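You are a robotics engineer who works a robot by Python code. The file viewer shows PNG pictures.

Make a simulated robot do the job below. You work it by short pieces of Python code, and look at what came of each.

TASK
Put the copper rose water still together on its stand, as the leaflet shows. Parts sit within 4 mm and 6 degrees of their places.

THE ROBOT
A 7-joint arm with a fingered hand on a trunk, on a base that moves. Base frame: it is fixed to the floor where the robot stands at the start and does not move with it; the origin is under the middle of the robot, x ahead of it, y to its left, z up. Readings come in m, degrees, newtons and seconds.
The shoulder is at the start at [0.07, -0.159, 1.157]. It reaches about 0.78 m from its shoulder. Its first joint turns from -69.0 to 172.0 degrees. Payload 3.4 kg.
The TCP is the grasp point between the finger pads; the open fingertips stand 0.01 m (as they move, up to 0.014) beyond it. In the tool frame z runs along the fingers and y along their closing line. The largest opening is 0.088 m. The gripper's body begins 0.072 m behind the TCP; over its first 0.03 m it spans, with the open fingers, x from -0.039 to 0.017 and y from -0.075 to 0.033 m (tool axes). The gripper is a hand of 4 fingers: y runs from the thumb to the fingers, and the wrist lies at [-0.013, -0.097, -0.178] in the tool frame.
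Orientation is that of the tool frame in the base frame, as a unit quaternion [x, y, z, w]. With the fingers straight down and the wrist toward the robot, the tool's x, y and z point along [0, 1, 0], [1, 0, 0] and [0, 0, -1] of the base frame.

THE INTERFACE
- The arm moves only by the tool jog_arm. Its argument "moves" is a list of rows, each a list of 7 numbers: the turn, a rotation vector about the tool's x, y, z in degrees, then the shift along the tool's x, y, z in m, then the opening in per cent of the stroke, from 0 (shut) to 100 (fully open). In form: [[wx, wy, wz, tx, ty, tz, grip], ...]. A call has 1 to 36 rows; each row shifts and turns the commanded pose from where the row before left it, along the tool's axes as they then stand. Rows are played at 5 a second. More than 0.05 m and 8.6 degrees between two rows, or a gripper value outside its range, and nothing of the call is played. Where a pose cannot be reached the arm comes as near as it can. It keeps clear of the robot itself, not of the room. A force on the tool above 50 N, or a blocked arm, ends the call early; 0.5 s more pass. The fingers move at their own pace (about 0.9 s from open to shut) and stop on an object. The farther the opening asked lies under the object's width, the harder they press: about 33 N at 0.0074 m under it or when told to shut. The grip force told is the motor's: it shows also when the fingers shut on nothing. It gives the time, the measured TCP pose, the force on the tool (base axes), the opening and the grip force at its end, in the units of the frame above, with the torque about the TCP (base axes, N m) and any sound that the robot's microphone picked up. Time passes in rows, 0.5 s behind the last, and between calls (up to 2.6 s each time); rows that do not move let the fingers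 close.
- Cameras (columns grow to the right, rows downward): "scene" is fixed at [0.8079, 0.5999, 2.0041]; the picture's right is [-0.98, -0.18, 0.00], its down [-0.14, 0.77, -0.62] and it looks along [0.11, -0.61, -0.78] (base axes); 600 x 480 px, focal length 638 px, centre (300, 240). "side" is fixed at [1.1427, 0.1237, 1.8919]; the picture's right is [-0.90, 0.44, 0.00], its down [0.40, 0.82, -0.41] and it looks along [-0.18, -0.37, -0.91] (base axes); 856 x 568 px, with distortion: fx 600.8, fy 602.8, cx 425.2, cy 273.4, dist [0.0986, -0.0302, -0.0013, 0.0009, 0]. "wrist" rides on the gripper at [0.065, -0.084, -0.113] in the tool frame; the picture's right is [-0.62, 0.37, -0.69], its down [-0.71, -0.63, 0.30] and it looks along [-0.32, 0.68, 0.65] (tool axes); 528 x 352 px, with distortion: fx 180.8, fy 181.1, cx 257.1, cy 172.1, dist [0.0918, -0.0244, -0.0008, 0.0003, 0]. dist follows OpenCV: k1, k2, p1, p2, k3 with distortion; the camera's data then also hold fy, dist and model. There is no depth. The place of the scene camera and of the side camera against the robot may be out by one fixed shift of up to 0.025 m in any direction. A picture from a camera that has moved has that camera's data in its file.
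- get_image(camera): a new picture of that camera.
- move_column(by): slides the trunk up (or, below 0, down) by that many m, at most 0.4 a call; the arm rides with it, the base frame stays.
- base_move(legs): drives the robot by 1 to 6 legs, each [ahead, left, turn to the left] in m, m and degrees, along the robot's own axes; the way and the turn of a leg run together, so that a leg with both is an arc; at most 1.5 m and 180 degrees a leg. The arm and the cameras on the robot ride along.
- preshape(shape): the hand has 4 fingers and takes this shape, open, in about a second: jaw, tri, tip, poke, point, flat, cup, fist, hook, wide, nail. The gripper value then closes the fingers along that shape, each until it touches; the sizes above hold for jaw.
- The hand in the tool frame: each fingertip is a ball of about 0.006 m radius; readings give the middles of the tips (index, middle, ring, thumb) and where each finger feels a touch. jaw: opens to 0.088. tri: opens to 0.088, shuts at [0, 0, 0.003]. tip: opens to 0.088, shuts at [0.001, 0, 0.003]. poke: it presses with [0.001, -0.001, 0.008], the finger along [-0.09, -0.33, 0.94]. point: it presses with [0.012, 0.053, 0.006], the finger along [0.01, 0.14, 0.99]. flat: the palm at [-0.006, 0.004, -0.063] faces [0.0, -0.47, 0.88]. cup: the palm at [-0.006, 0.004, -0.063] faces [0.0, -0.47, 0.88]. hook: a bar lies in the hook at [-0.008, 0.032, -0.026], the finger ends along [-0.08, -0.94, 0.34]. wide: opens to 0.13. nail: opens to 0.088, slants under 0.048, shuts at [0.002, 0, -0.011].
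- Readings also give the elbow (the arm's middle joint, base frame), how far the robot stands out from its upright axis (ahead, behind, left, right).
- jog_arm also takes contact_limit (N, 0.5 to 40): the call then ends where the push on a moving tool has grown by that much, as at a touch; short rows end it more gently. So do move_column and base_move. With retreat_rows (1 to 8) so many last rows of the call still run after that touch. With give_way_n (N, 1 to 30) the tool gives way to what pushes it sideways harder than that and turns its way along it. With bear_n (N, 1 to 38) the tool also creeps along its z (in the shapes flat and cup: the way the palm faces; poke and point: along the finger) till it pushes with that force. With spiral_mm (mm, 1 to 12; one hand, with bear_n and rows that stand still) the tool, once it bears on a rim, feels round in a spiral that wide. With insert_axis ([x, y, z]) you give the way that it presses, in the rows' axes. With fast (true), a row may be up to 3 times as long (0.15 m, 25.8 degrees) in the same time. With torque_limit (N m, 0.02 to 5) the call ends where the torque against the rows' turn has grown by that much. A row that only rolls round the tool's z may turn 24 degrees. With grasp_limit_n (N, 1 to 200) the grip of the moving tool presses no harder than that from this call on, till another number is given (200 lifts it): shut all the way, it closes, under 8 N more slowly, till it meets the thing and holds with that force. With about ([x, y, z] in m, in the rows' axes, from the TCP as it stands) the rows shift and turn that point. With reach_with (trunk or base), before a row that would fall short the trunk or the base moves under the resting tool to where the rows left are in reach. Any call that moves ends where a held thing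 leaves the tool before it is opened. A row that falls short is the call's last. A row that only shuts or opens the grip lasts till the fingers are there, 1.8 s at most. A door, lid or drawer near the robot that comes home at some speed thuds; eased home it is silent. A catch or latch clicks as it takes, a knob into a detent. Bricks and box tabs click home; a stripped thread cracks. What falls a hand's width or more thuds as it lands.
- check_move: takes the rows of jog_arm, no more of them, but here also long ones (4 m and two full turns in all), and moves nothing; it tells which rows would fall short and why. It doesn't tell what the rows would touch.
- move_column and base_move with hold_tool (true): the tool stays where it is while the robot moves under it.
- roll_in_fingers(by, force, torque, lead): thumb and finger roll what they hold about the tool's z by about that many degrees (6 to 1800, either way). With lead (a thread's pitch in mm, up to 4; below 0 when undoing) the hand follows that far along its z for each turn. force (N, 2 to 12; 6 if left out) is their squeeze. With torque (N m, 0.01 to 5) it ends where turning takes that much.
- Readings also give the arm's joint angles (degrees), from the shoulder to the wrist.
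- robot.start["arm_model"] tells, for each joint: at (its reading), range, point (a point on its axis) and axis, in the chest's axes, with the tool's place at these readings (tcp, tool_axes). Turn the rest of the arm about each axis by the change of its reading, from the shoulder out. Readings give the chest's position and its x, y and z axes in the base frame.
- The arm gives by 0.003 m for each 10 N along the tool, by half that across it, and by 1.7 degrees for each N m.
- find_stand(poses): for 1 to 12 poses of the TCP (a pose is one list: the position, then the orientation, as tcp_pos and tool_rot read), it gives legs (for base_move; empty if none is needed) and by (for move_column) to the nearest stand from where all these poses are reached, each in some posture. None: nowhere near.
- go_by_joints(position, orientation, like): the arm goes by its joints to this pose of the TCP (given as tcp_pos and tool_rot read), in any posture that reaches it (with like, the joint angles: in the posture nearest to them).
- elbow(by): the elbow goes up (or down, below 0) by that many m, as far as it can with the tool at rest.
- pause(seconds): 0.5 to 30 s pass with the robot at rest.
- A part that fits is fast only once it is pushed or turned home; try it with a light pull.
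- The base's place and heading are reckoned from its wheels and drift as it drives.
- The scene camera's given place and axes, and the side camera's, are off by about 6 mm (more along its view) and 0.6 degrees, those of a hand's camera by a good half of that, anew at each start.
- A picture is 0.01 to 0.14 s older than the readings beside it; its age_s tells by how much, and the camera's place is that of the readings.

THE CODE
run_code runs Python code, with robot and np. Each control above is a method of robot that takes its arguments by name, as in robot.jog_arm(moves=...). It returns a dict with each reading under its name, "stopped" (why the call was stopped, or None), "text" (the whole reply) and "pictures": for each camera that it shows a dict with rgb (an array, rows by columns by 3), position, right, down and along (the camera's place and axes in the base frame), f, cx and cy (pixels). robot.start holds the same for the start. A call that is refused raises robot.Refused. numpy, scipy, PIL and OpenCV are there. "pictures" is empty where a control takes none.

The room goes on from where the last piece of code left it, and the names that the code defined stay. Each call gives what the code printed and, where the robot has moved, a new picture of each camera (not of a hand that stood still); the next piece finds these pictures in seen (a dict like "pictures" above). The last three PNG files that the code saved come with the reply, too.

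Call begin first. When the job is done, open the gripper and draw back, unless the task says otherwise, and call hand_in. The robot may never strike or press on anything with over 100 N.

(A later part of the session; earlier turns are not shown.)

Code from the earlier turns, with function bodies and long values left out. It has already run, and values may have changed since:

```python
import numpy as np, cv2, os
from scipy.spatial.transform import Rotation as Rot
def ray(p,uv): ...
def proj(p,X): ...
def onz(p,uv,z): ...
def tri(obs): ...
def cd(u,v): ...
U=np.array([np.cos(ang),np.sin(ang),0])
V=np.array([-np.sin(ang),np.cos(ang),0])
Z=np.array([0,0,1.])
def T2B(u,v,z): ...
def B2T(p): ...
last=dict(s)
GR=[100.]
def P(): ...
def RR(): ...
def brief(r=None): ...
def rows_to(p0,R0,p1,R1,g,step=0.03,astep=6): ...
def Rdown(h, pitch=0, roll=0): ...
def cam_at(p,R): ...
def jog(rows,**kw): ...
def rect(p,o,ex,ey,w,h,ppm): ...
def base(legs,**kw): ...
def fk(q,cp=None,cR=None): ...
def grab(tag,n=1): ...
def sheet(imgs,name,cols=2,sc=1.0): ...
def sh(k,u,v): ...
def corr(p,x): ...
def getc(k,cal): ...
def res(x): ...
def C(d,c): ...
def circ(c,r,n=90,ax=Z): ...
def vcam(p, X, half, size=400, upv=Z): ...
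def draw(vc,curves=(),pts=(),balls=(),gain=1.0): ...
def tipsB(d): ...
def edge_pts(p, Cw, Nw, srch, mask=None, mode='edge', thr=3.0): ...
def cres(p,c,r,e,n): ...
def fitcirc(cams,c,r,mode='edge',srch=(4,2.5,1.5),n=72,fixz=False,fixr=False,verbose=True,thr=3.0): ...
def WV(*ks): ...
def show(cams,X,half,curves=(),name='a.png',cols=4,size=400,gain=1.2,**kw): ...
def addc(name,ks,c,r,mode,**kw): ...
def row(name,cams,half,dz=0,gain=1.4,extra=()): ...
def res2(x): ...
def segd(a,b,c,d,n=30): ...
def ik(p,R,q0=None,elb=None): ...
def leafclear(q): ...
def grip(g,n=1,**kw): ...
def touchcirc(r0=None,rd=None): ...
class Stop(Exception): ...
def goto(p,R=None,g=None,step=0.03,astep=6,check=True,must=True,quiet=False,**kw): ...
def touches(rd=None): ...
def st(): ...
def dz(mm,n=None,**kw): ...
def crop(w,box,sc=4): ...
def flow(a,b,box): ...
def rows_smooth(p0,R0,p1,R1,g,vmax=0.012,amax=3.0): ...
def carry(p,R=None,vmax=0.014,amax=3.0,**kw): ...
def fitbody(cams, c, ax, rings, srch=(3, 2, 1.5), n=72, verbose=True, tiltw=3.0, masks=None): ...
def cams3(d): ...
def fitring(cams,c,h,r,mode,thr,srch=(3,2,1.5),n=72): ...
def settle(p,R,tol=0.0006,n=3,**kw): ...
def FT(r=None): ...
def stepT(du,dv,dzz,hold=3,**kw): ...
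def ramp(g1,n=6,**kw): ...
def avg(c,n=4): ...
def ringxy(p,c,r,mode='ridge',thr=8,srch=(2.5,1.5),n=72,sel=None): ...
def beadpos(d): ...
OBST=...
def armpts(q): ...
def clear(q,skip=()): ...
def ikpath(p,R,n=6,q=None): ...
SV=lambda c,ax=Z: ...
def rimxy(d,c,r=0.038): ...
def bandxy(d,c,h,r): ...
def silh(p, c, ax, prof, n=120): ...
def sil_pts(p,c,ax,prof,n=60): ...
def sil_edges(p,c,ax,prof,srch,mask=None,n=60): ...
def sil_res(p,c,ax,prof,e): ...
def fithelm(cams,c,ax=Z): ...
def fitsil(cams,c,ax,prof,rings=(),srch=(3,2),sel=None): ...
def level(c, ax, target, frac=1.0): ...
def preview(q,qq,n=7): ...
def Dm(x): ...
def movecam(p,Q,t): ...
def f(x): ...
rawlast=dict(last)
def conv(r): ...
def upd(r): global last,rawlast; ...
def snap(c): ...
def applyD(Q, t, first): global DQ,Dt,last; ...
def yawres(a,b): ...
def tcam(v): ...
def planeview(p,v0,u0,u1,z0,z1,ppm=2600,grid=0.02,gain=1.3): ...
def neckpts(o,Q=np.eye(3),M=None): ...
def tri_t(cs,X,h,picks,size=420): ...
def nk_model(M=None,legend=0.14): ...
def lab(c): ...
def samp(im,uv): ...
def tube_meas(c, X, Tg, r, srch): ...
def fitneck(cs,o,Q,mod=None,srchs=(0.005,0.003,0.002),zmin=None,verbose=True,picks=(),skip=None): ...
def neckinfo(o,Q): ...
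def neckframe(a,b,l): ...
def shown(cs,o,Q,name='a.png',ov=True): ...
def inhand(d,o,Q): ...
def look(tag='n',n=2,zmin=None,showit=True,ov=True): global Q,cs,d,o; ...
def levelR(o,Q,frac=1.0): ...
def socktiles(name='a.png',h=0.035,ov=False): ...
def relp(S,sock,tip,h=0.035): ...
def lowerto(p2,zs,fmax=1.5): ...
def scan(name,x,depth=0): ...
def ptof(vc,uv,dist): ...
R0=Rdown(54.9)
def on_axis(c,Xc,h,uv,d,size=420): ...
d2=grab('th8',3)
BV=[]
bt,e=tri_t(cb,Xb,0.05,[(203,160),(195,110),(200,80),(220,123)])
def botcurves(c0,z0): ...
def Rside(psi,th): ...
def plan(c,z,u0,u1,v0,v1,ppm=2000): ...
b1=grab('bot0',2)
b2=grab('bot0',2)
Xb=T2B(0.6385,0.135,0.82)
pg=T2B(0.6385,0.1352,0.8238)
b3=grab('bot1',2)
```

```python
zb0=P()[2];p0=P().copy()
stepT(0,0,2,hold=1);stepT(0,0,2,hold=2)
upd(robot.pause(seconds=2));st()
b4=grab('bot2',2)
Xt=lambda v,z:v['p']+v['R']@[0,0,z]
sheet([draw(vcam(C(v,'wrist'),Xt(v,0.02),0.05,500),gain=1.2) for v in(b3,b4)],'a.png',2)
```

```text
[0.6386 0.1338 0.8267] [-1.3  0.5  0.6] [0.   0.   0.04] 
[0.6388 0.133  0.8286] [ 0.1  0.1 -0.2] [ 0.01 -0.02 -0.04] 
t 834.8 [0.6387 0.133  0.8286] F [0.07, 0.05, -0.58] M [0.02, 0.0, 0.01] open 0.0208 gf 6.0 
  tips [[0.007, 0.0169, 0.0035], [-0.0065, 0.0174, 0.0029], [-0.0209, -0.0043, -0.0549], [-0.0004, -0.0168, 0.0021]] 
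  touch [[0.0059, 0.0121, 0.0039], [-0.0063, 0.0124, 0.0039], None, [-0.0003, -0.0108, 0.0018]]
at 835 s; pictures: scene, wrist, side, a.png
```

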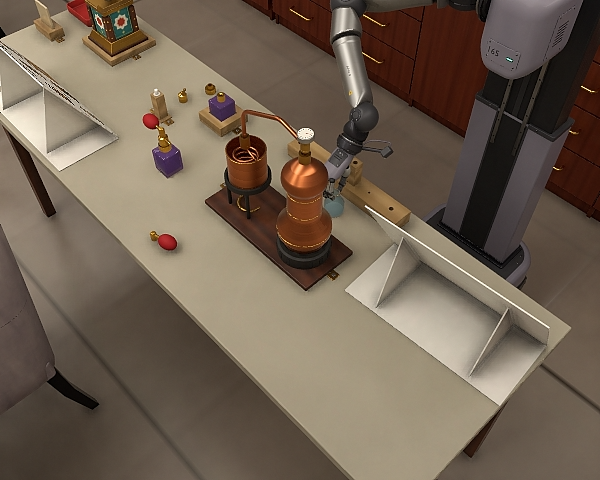

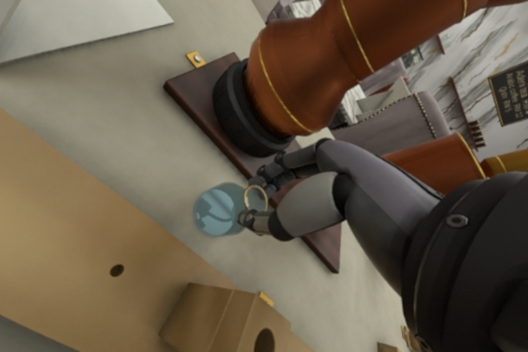

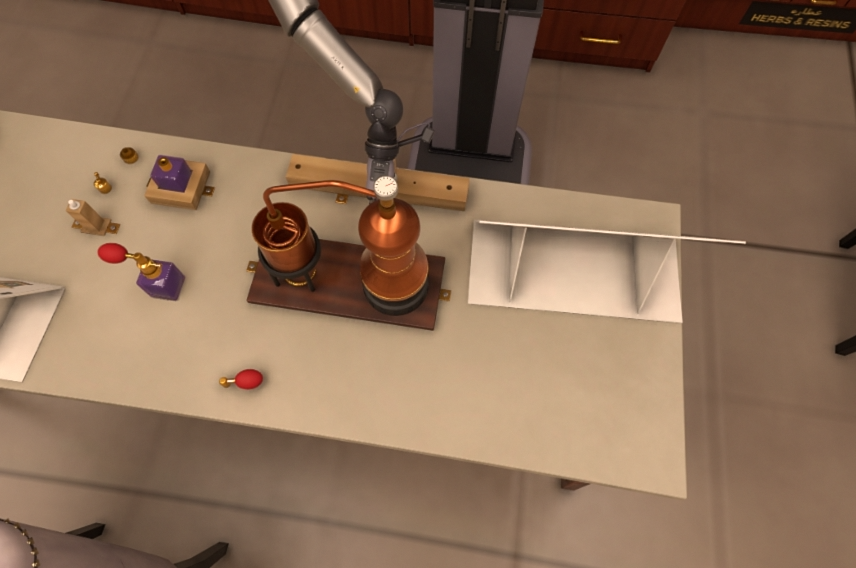

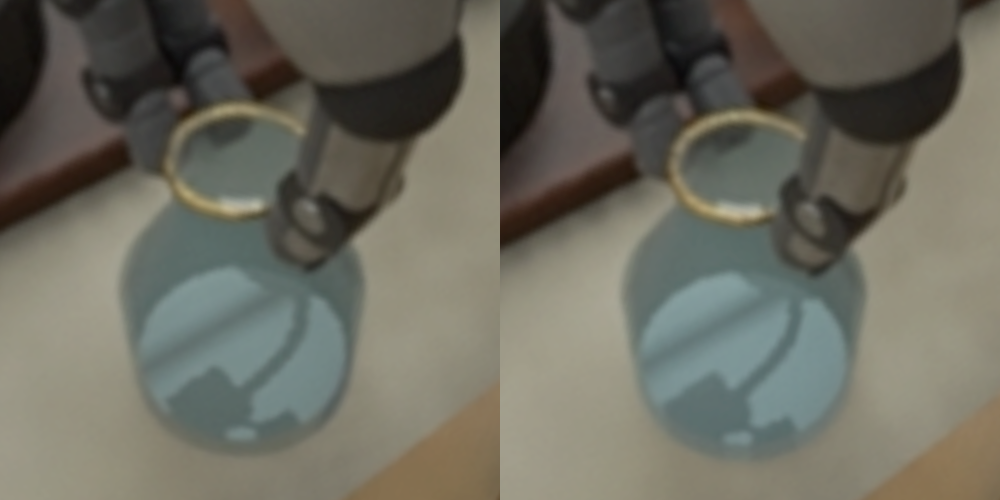

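```python
carry(T2B(0.775,0.135,0.833),R0,vmax=0.012)
b5=grab('bot3',2);st()
sheet([draw(vcam(C(v,'wrist'),Xt(v,0.02),0.05,500),gain=1.2) for v in(b4,b5)]+[draw(vcam(C(b5,c),Xt(b5,0.02),0.05,500),gain=1.2) for c in('side','scene')],'a.png',2)
```

```text
at [0.775  0.1353 0.8322] err mm [-0.2 -0.2  0.8] deg 0.4 F [-0.5, 0.1, -0.5] open 0.0219 gf 6.0 J [80.1, 67.9, 65.0, 98.9, -141.1, -32.2, 66.1] 
t 839.7 [0.7752 0.1354 0.8323] F [0.18, 0.21, -0.41] M [0.02, 0.0, 0.0] open 0.0219 gf 6.0 
  tips [[0.007, 0.0169, 0.0035], [-0.0065, 0.0174, 0.0029], [-0.0209, -0.0043, -0.0549], [-0.0004, -0.0163, 0.0019]] 
  touch [[0.006, 0.0127, 0.0032], [-0.0058, 0.0124, 0.0028], None, [0.0015, -0.0112, 0.0024]]
at 840 s; pictures: scene, wrist, side, a.png
```

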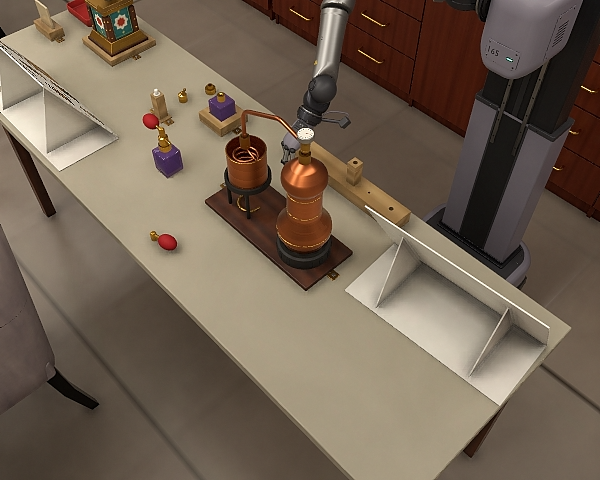

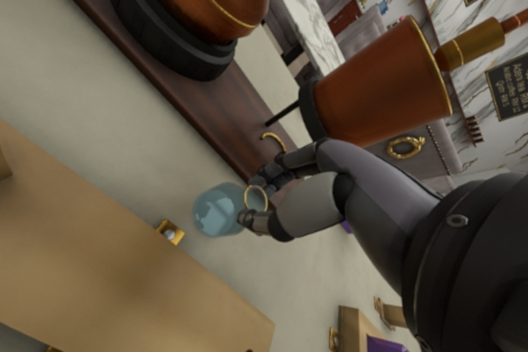

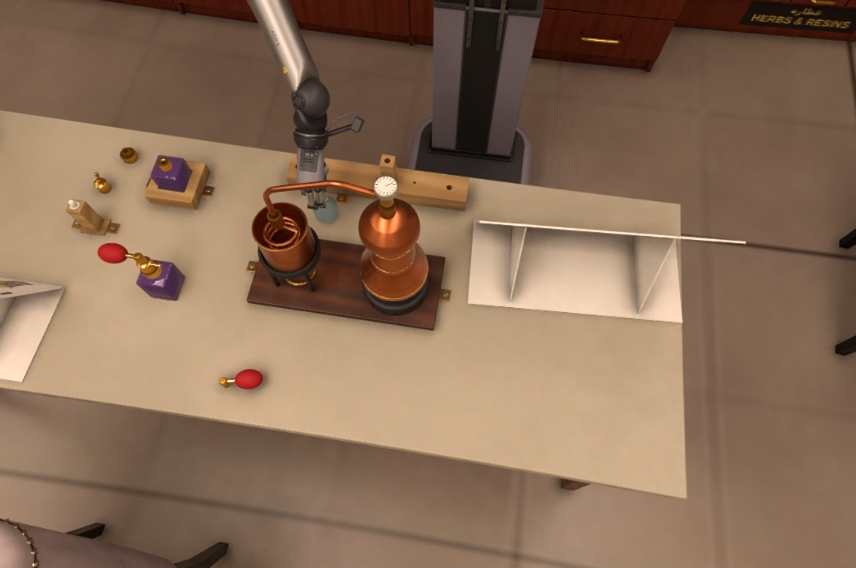

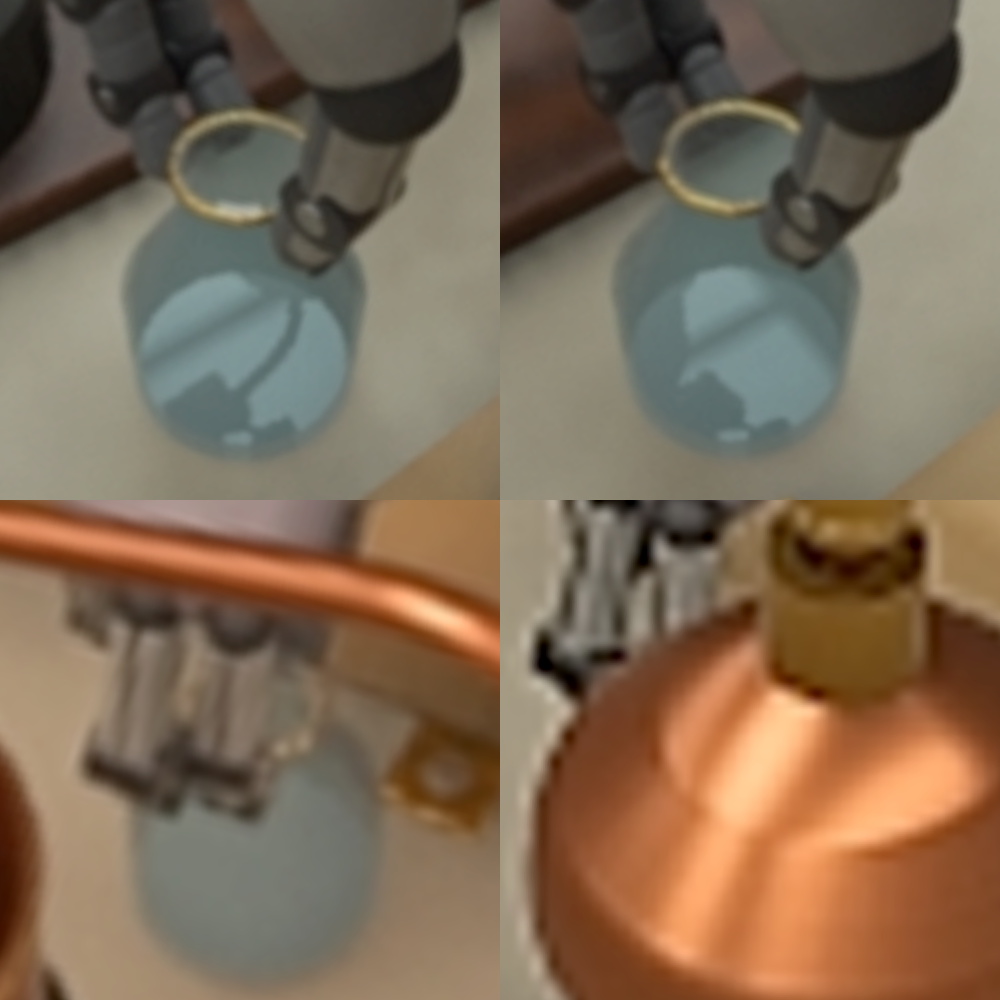

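```python
carry(T2B(0.78,0.13,0.878),R0,vmax=0.008)
carry(T2B(0.785,0.0525,0.876),R0,vmax=0.008)
p2=T2B(0.785,0.0525,0.87)
lowerto(p2,0.874-np.arange(1,10)*0.0017,0.3)
upd(robot.pause(seconds=1));st()
b6=grab('bot4',2)
sheet([draw(vcam(C(b6,c),Xt(b6,0.03),0.06,420),gain=1.2) for c in('wrist','side','scene')],'a.png',3)
```

```text
at [0.7802 0.131  0.8783] err mm [-0.8 -0.7 -0.3] deg 0.2 F [-0.5, -0.3, 0.2] open 0.0219 gf 5.8 J [87.2, 73.3, 64.8, 105.6, -134.3, -37.6, 58.7] 
at [0.7839 0.0513 0.8757] err mm [1.6 0.4 0.3] deg 0.2 F [0.3, 0.0, -1.0] open 0.0219 gf 5.6 J [86.4, 87.6, 62.1, 121.6, -145.0, -39.6, 63.0] 
[0.7854 0.0514 0.8729] [ 0.2 -0.1 -0.6] [ 0.03 -0.02 -0.02] 
[0.7856 0.0521 0.8703] [ 0.3 -0.1 -0.5] [0.   0.01 0.03] 
[0.785  0.0519 0.8684] [-0.3  0.1 -0.5] [-0.02 -0.   -0.03] 
[0.7844 0.0535 0.8694] [-0.6  0.1 -0. ] [ 0.03  0.01 -0.01] 
[0.7841 0.0539 0.8658] [ 0.5 -0.1  0.2] [-0.02  0.01  0.02] 
[0.7848 0.0522 0.8633] [0.6 0.9 2.1] [ 0.01  0.01 -0.02] 
force
t 851.2 [0.7848 0.0519 0.8631] F [0.71, 0.38, 2.5] M [-0.01, -0.04, 0.0] open 0.0234 gf 6.0 
  tips [[0.0081, 0.0164, 0.0027], [-0.0071, 0.0155, 0.0014], [-0.021, -0.0045, -0.055], [-0.0004, -0.0163, 0.0019]] 
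  touch [[0.007, 0.0123, 0.0026], [-0.0064, 0.0136, 0.0026], None, [0.001, -0.0105, 0.0027]]
at 852 s; pictures: scene, wrist, side, a.png
```

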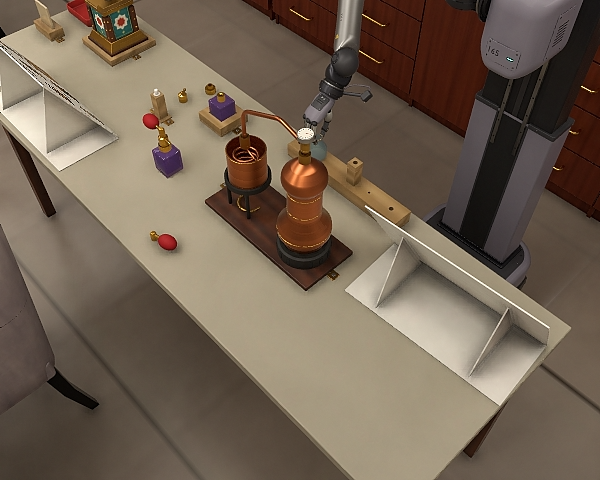

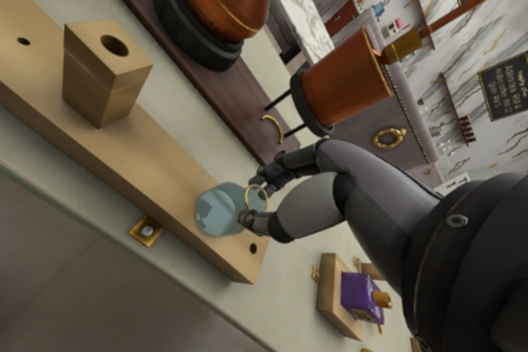

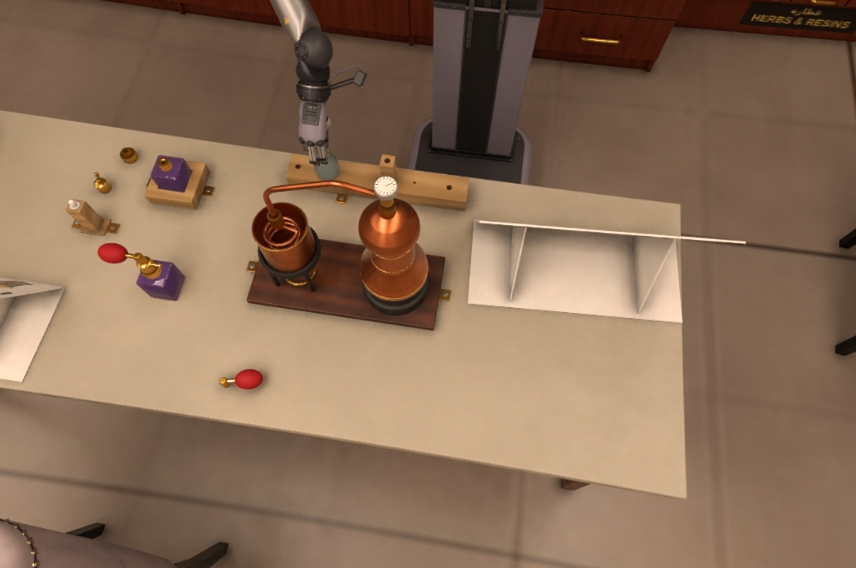

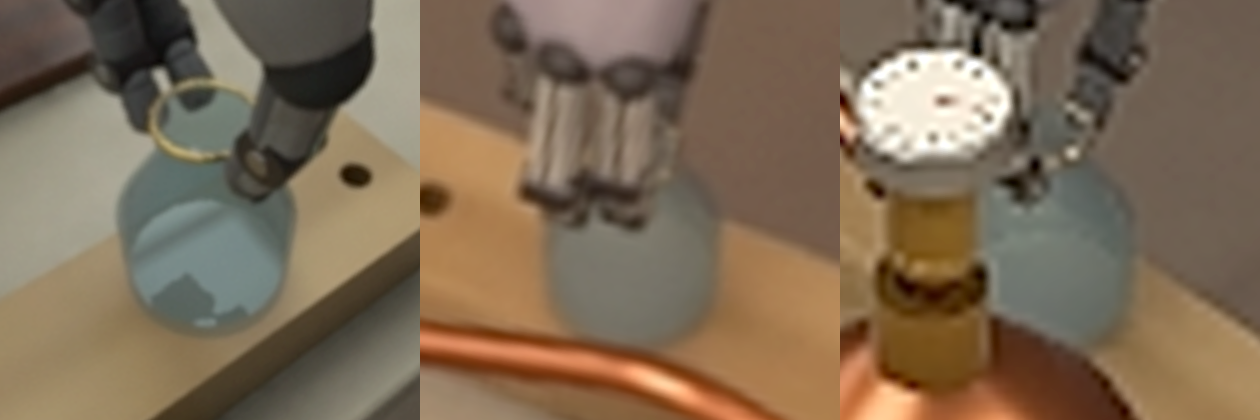

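```python
stepT(0,0,1.2,hold=2)
ramp(32,5);ramp(50,3)
goto(P()+0.035*Z,R0,step=0.006)
b7=grab('bot5',2)
goto(T2B(0.80,0.06,0.97),R0,step=0.015)
b8=grab('bot5',2)
Xb=T2B(0.785,0.053,0.845)
sheet([draw(vcam(C(v,c),Xb,0.055,420),botcurves(T2B(0.785,0.053,0),0.802),gain=1.2) for v,c in[(b7,'wrist'),(b8,'wrist'),(b8,'side'),(b8,'scene')]],'a.png',4)
RS=Rside(25,28)
q=np.array(last['joint angles']);print(q)
pS=T2B(0.81,0.06,0.95)
print(robot.check_move(moves=rows_to(P(),RR(),pS,RS,GR[0],0.03,6))['text'])
qq,e=ikpath(pS,RS,n=14);print(qq.round(),e)
for q0 in([66,72,48,115,-37,71,29],[80,70,60,115,-40,60,30]):
    qs,e=ik(pS,RS,q0);print(qs.round(),e);preview(q,qs,9)
```

```text
[0.7852 0.0518 0.8653] [0.8 0.1 1.5] [-0.07 -0.02  0.03] 
t 854.4 [0.785  0.0522 0.8651] F [0.14, -0.3, 0.43] M [0.0, -0.02, 0.0] open 0.0285 gf 0.0 
  tips [[0.0077, 0.0198, 0.0026], [-0.0073, 0.0207, 0.0029], [-0.0218, -0.0064, -0.0464], [0.0005, -0.02, 0.0015]] 
  touch None 
t 856.2 [0.785  0.0522 0.8651] F [0.01, 0.18, 0.07] M [0.01, 0.01, 0.03] open 0.0428 gf 0.0 
  tips [[0.0083, 0.0277, 0.0036], [-0.0077, 0.0268, 0.0021], [-0.0218, -0.0064, -0.0464], [-0.0001, -0.0287, 0.0019]] 
  touch None 
at [0.7851 0.0515 0.897 ] err mm [0.3 0.6 3.1] deg 0.7 stop None F [-0.1, 0.3, -1.3] 
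at [0.7992 0.0608 0.9718] err mm [ 0.2 -1.1 -1.8] deg 0.6 stop None F [0.3, 0.0, 0.0] 
[  97.5   94.9   71.2  125.2 -121.   -51.5   41.8]
would fall short: row 14, 15 (row 14: joint 2, 5 at its end (1 is at the shoulder); short by 0.003 m and 6.0 degrees; another posture of the arm reaches the last pose; with reach_with the robot looks for a place from which the rows are in reach)
fingertips at the last pose, as now bent (base frame): [[1.071, -0.656, 0.955], [1.068, -0.663, 0.942], [1.027, -0.707, 0.953], [1.015, -0.651, 0.948]]
[ 143.  147.   26.  130. -164.  -37.  101.] 21.047778408207904
[ 73.  97.  62. 131. -28.  54.   9.] 0.0064417609243472285
[([0.8, 0.06, 0.97], (163, 'bucket')), ([0.74, 0.05, 0.96], (147, 'post')), ([0.7, 0.05, 0.97], (131, 'post')), ([0.67, 0.05, 0.99], (128, 'post')), ([0.67, 0.06, 1.0], (130, 'post')), ([0.68, 0.07, 1.01], (133, 'post')), ([0.71, 0.08, 1.0], (134, 'post')), ([0.76, 0.08, 0.98], (139, 'post')), ([0.81, 0.06, 0.95], (154, 'post'))]
[ 74.  97.  60. 131. -28.  54.   9.] 0.005753552590402107
[([0.8, 0.06, 0.97], (163, 'bucket')), ([0.74, 0.05, 0.96], (147, 'post')), ([0.7, 0.05, 0.97], (131, 'post')), ([0.67, 0.05, 0.99], (128, 'post')), ([0.67, 0.06, 1.0], (130, 'post')), ([0.68, 0.07, 1.01], (133, 'post')), ([0.71, 0.08, 1.0], (134, 'post')), ([0.76, 0.08, 0.98], (140, 'post')), ([0.81, 0.06, 0.95], (154, 'post'))]
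at 860 s; pictures: scene, wrist, side, a.png
```

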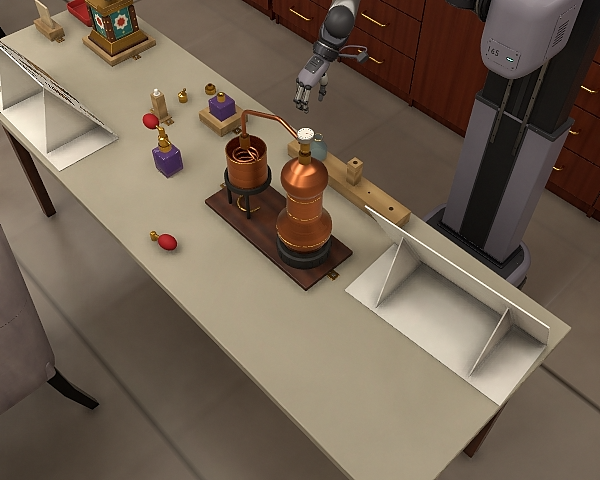

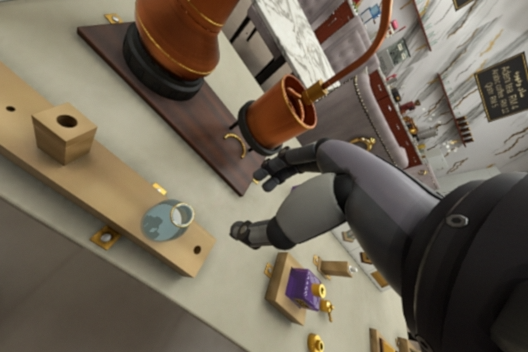

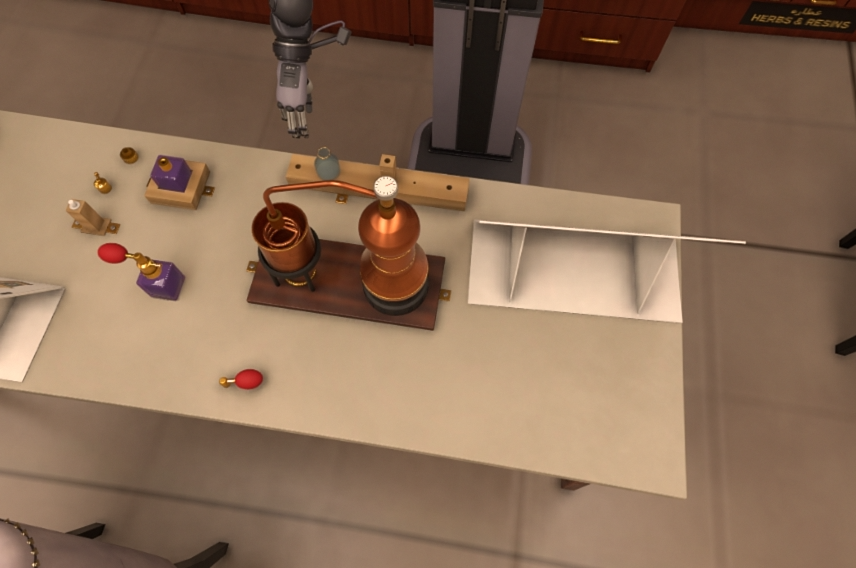

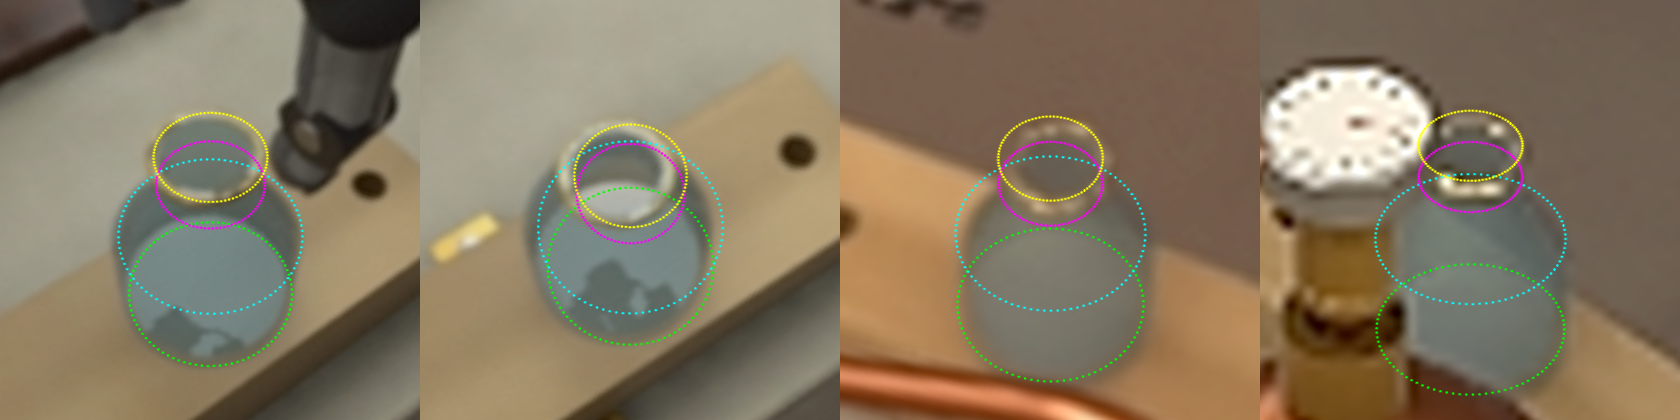

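```python
def toraw(p,R):
    Rr=Rot.from_quat(rawlast['tool_rot']).as_matrix();A=Rr@RR().T
    return np.array(rawlast['tcp_pos'])+A@(p-P()),Rot.from_matrix(A@R).as_quat()
pS=T2B(0.81,0.06,0.96)
qs,e=ik(pS,RS,[73,97,62,131,-28,54,9])
pr,qr=toraw(pS,RS)
r=upd(robot.go_by_joints(position=list(map(float,pr)),orientation=list(map(float,qr)),like=list(map(float,qs))))
print(r['text'][:300]);print(B2T(P()),last['joint angles'],np.degrees(Rot.from_matrix(RR().T@RS).magnitude()))
b9=grab('side0',2)
```

```text
t: 863.1
tcp_pos: [1.0422, -0.6582, 0.9613]
tool_rot: [0.655, 0.552, 0.396, -0.331]
force: [-0.5, -0.1, 0.4]
ft_torque: [-0.04, 0.0, 0.0]
opening: 0.0427
grasp_force: 0.0
shape: tri
fingertips: [[0.0083, 0.0277, 0.0036], [-0.0077, 0.0268, 0.0021], [-0.0218, -0.0064, -0.0464], [-0.0001, -0.0287, 0.00
[0.811  0.06   0.9613] [82.5, 98.9, 54.0, 132.6, -26.8, 52.9, 5.5] 0.2831700432090616
at 864 s; pictures: scene, wrist, side
```

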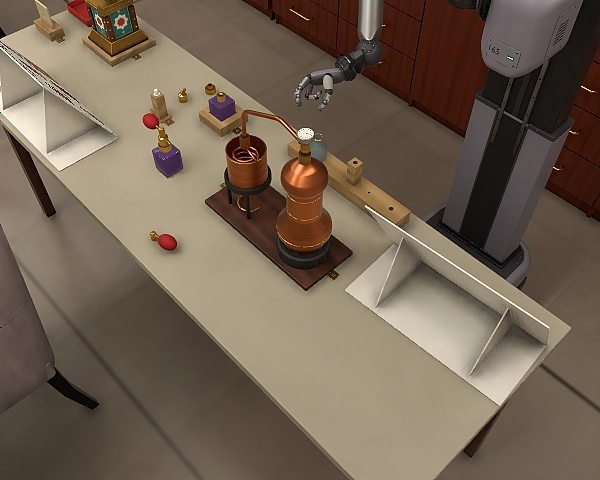

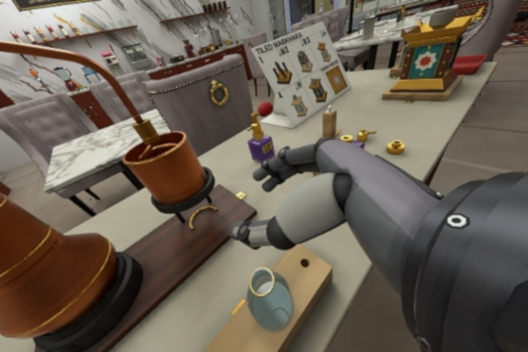

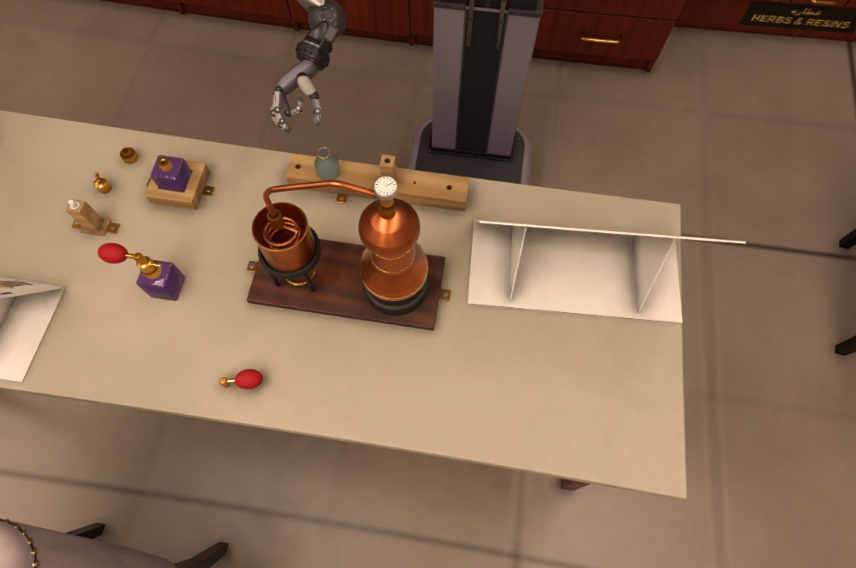

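```python
ramp(85,3)
bc=T2B(0.7843,0.0535,0.8025)
pg=bc+0.024*Z+0.001*RS[:,2]
pre=pg-0.065*RS[:,2]
way=[pre+0.06*Z,pre,pg,pg+0.02*Z,T2B(0.795,0.19,0.83),T2B(0.795,0.284,0.80)]
rows=[];a=P()
for w in way: rows+=rows_to(a,RS,w,RS,GR[0],0.04,6);a=w
print(robot.check_move(moves=rows)['text'])
goto(way[0],RS,step=0.015);goto(pre,RS,step=0.012)
b10=grab('side1',2);print(last['joint angles'])
Xb=bc+0.035*Z
sheet([draw(vcam(C(v,c),Xb,0.06,420),botcurves(bc,0.8025),gain=1.2) for v,c in[(b9,'wrist'),(b10,'wrist'),(b10,'side'),(b10,'scene')]],'a.png',4)
```

```text
t 865.5 [0.8109 0.0604 0.9615] F [-0.06, 0.05, 0.19] M [-0.02, 0.0, -0.02] open 0.0737 gf 0.2 
  tips [[0.0082, 0.0442, 0.003], [-0.0076, 0.0432, 0.0031], [-0.0218, -0.0064, -0.0464], [-0.0003, -0.0433, 0.002]] 
  touch None 
every row is in reach
fingertips at the last pose, as now bent (base frame): [[1.201, -0.467, 0.804], [1.199, -0.473, 0.791], [1.141, -0.515, 0.802], [1.113, -0.456, 0.797]]
at [0.8071 0.0014 0.9159] err mm [1.4 0.1 0.6] deg 0.4 stop None F [0.7, -0.5, -0.6] 
at [0.8077 0.0015 0.8574] err mm [ 0.8  0.4 -0.9] deg 0.4 stop None F [-0.4, 0.0, 0.0] 
[70.7, 84.4, 39.8, 122.0, -46.5, 69.3, 30.2]
at 869 s; pictures: scene, wrist, side, a.png
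```

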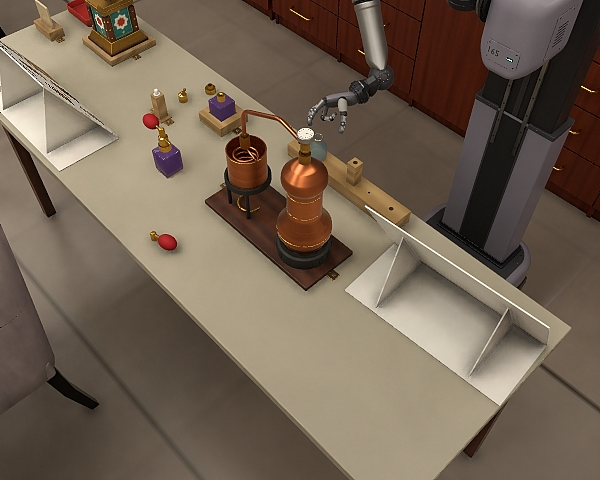

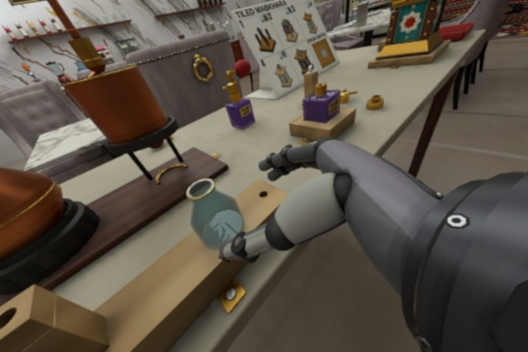

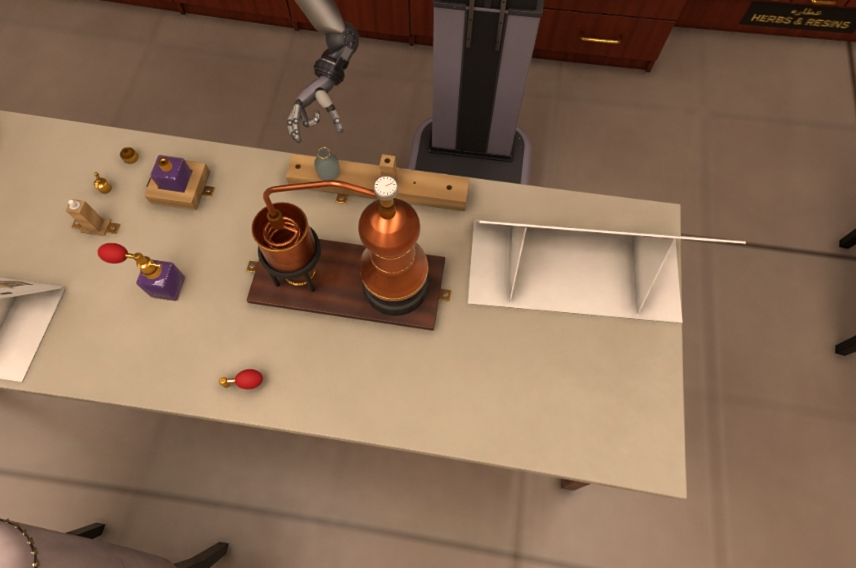

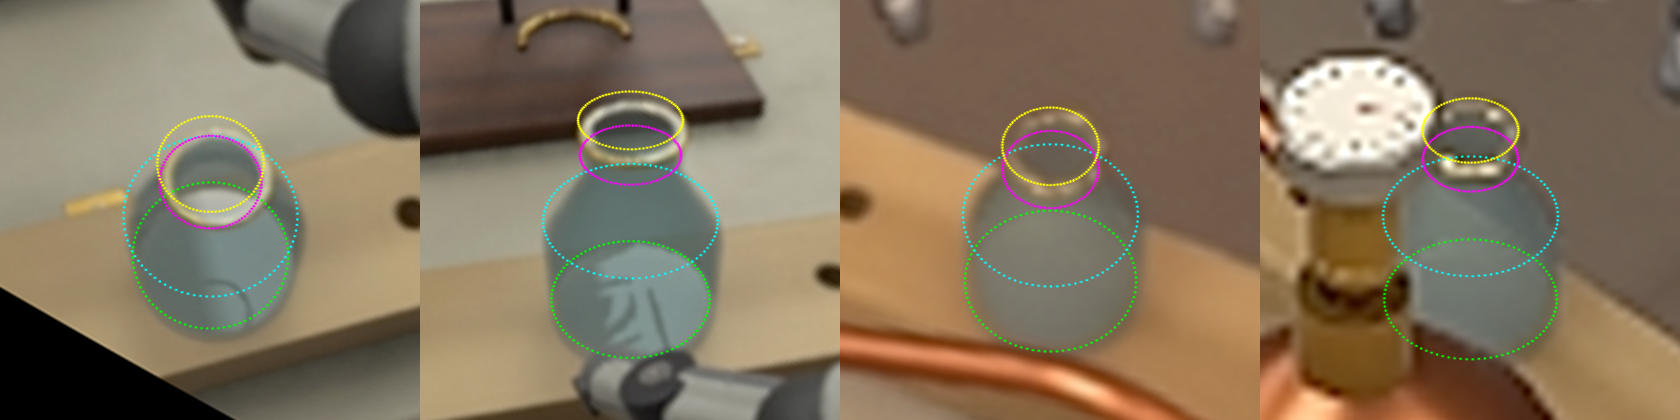

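```python
cc=[C(v,c) for v,c in[(b9,'wrist'),(b10,'wrist'),(b10,'side'),(b10,'scene')]]
lip,e=tri_t(cc,Xb,0.06,[(214,177),(213,133),(212,155),(210,143)]);print(B2T(lip),e)
lipw,e=tri_t(cc[:2],Xb,0.06,[(214,177),(213,133)]);print(B2T(lipw),e)
bc=lipw*[1,1,0]*0.5+lip*[1,1,0]*0.5+0.802*Z
pg=bc+0.024*Z+0.001*RS[:,2];print(B2T(pg))
goto(pg-0.015*RS[:,2],RS,step=0.007)
goto(pg,RS,step=0.004,contact_limit=3)
settle(pg,RS,tol=0.0009,n=3)
ramp(70,3)
b11=grab('side2',2)
sheet([draw(vcam(C(b11,c),Xb,0.06,420),gain=1.2) for c in('wrist','side','scene')],'a.png',3)
```

```text
[0.7847 0.0527 0.8632] [1.  1.  0.6 0.5]
[0.7845 0.0504 0.866 ] [0. 0.]
[0.7842 0.0523 0.8255]
at [0.7903 0.0414 0.8311] err mm [-1.  -0.6  1.5] deg 0.4 stop None F [0.4, -1.1, -1.3] 
at [0.7849 0.0517 0.8245] err mm [-0.2  0.9  1. ] deg 0.5 stop None F [-0.3, 0.3, 0.2] 
settled [0.7839 0.0526 0.8258] err [ 0.1 -0.4 -0.3] deg 0.3
t 874.8 [0.784  0.0526 0.8258] F [-0.1, 0.07, 0.01] M [-0.02, -0.01, -0.01] open 0.065 gf 0.0 
  tips [[0.0067, 0.036, 0.0031], [-0.0076, 0.0363, 0.0032], [-0.0202, -0.0058, -0.0464], [0.0006, -0.0368, 0.0034]] 
  touch None
at 875 s; pictures: scene, wrist, side, a.png
```

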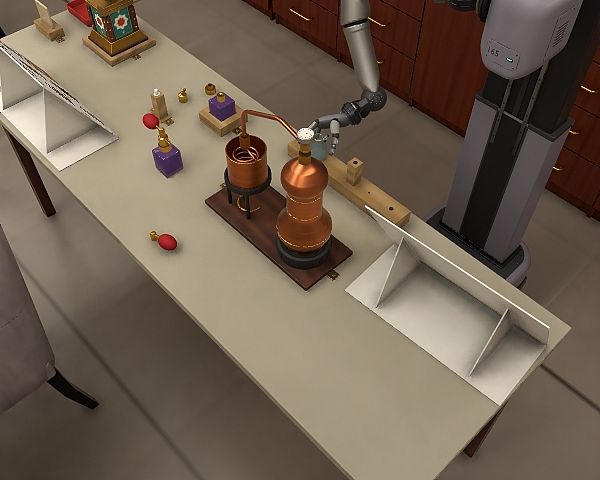

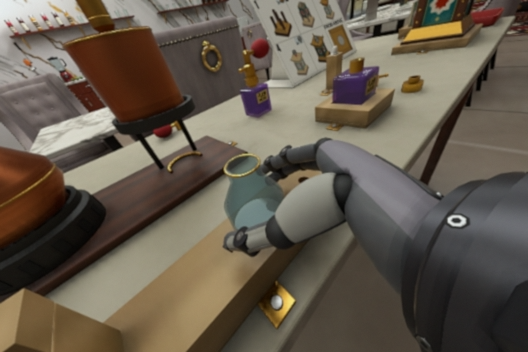

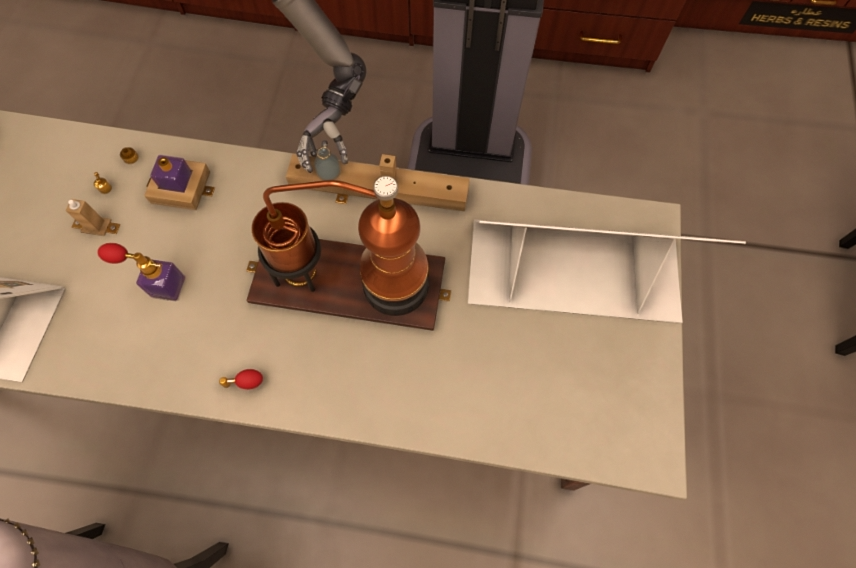

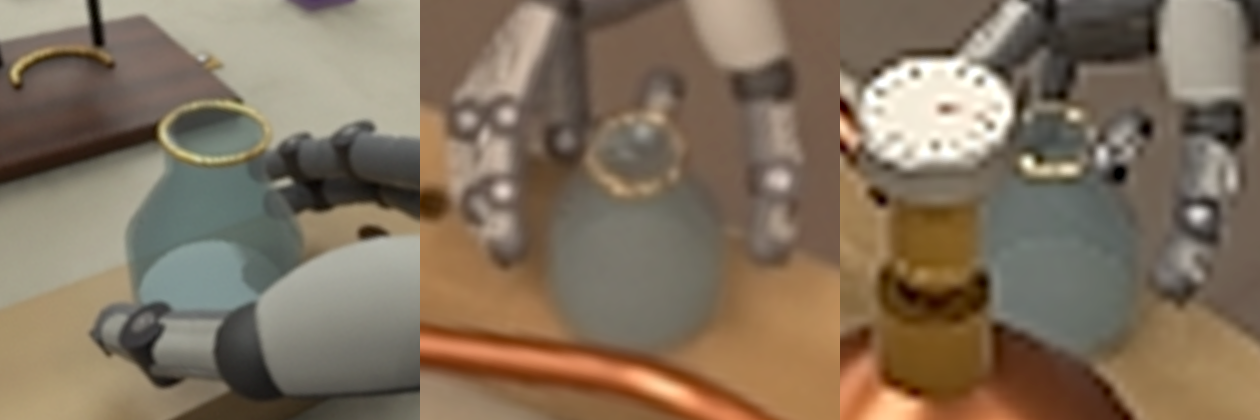

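```python
grip(60,2,grasp_limit_n=6)
grip(35,5,grasp_limit_n=6)
upd(robot.pause(seconds=1));st()
b12=grab('side3',2)
sheet([draw(vcam(C(b12,c),Xb,0.06,420),gain=1.2) for c in('wrist','side','scene')],'a.png',3)
for t in last['touch']:
    if t: X=P()+RR()@t;print(B2T(X),'h %.4f'%(X[2]-0.802),'r',np.linalg.norm((X-bc)[:2]).round(4),'ang %.0f'%np.degrees(np.arctan2((X-bc)@V,(X-bc)@U)))
```

```text
grip 60 open 0.0461 gf 1.3 tips [[0.0066, 0.0283, 0.0026], [-0.0075, 0.0271, 0.0035], [-0.0209, -0.0059, -0.0509], [0.0003, -0.032, 0.0015]] F [0.0, 0.1, 0.4] None {'touch': [[0.006, 0.0226, 0.0026], [-0.0067, 0.0242, 0.0029], None, [0.0002, -0.0263, 0.0024]]}
grip 35 open 0.0448 gf 6.1 tips [[0.0072, 0.027, 0.002], [-0.0075, 0.0271, 0.0035], [-0.0208, -0.004, -0.0537], [-0.0007, -0.0301, 0.0035]] F [0.5, -0.2, 0.2] None {'touch': [[0.006, 0.0226, 0.003], [-0.007, 0.0239, 0.0037], None, [0.0002, -0.0261, 0.0026]]}
t 879.3 [0.784  0.0526 0.8259] F [0.03, 0.01, 0.33] M [0.02, -0.06, -0.02] open 0.0448 gf 6.1 
  tips [[0.0072, 0.027, 0.002], [-0.0075, 0.0271, 0.0035], [-0.0206, -0.0033, -0.0552], [-0.0007, -0.0301, 0.0035]] 
  touch [[0.0059, 0.0229, 0.0035], [-0.007, 0.0242, 0.003], None, [-0.0004, -0.0268, 0.0038]] 
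[0.8023 0.0673 0.8301] h 0.0281 r 0.0237 ang 42
[0.8062 0.0622 0.8182] h 0.0162 r 0.0241 ang 26
[0.7588 0.0441 0.8244] h 0.0224 r 0.0268 ang -164
at 880 s; pictures: scene, wrist, side, a.png
```

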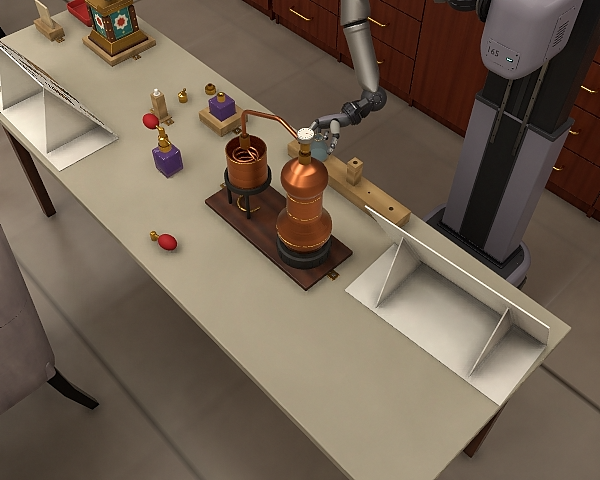

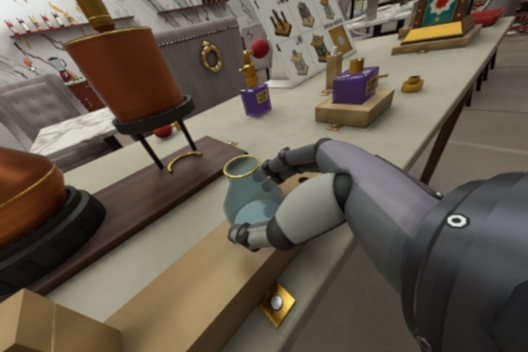

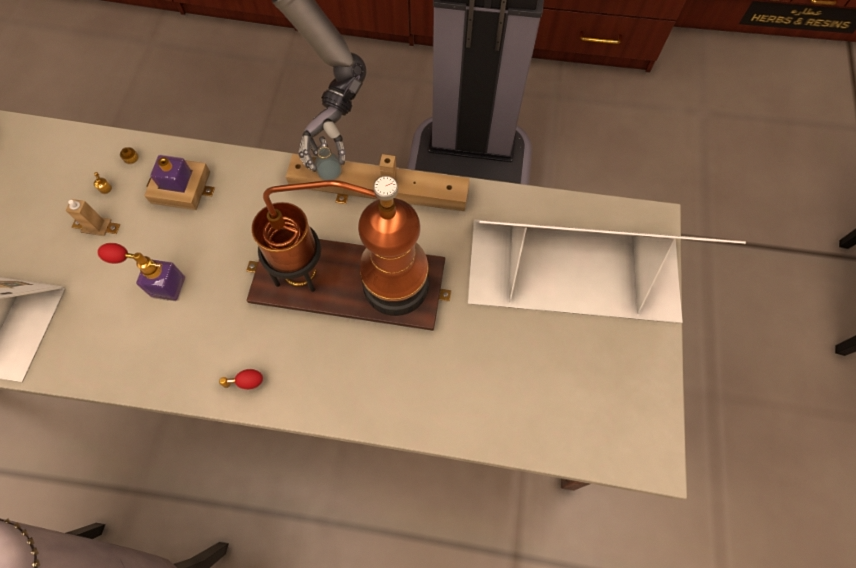

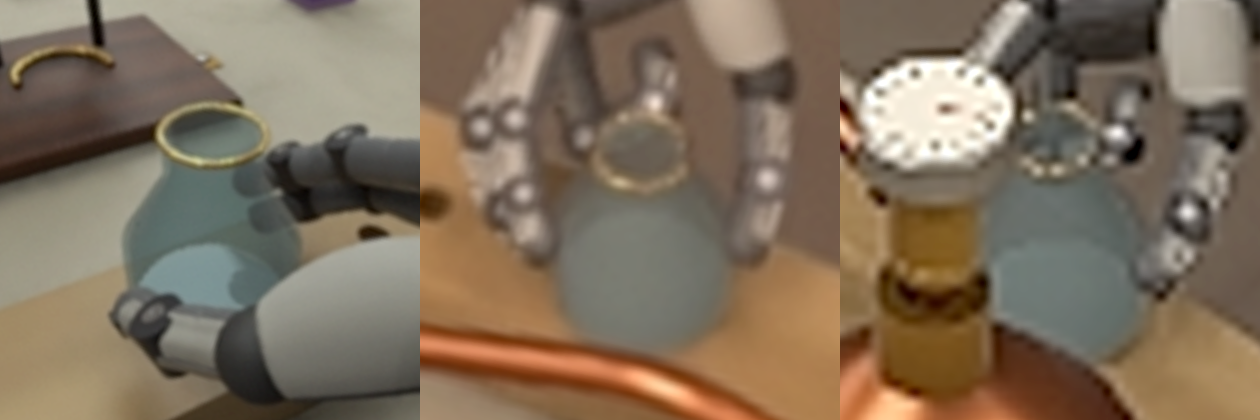

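```python
dSG=b12
stepT(0,0,2,hold=1);stepT(0,0,2,hold=2)
b13=grab('side4',2);st()
upd(robot.pause(seconds=4));b14=grab('side5',2);st()
def wtile(v,half=0.05,size=420):
    c=tcam(v);X=np.array([0.008,0,-0.004]);return vcam(c,X,half,size,upv=np.array([0.883,0,-0.469]))['rgb']
sheet([wtile(v) for v in(b12,b13,b14)],'a.png',3)
```

```text
[0.7842 0.0519 0.8272] [0.2 0.4 0. ] [-0.02 -0.01  0.  ] 
[0.7839 0.0518 0.8292] [-0.1  0.  -0.6] [-0.03 -0.01 -0.01] 
t 881.6 [0.7839 0.0518 0.8293] F [-0.13, 0.36, -0.32] M [0.0, -0.02, 0.02] open 0.0447 gf 5.8 
  tips [[0.0069, 0.0267, 0.0029], [-0.0075, 0.0271, 0.0035], [-0.0206, -0.0033, -0.0552], [-0.0001, -0.031, 0.0025]] 
  touch [[0.0054, 0.023, 0.0027], [-0.0065, 0.0236, 0.0031], None, [0.0, -0.0265, 0.0032]] 
t 886.1 [0.7838 0.0518 0.8292] F [-0.01, -0.01, -0.85] M [0.03, 0.01, 0.01] open 0.0447 gf 5.7 
  tips [[0.008, 0.0269, 0.0028], [-0.0074, 0.0269, 0.003], [-0.0206, -0.0033, -0.0552], [-0.0001, -0.031, 0.0025]] 
  touch [[0.0064, 0.0229, 0.003], [-0.0074, 0.0231, 0.0026], None, [-0.0001, -0.0263, 0.0028]] 
at 886 s; pictures: scene, wrist, side, a.png
```

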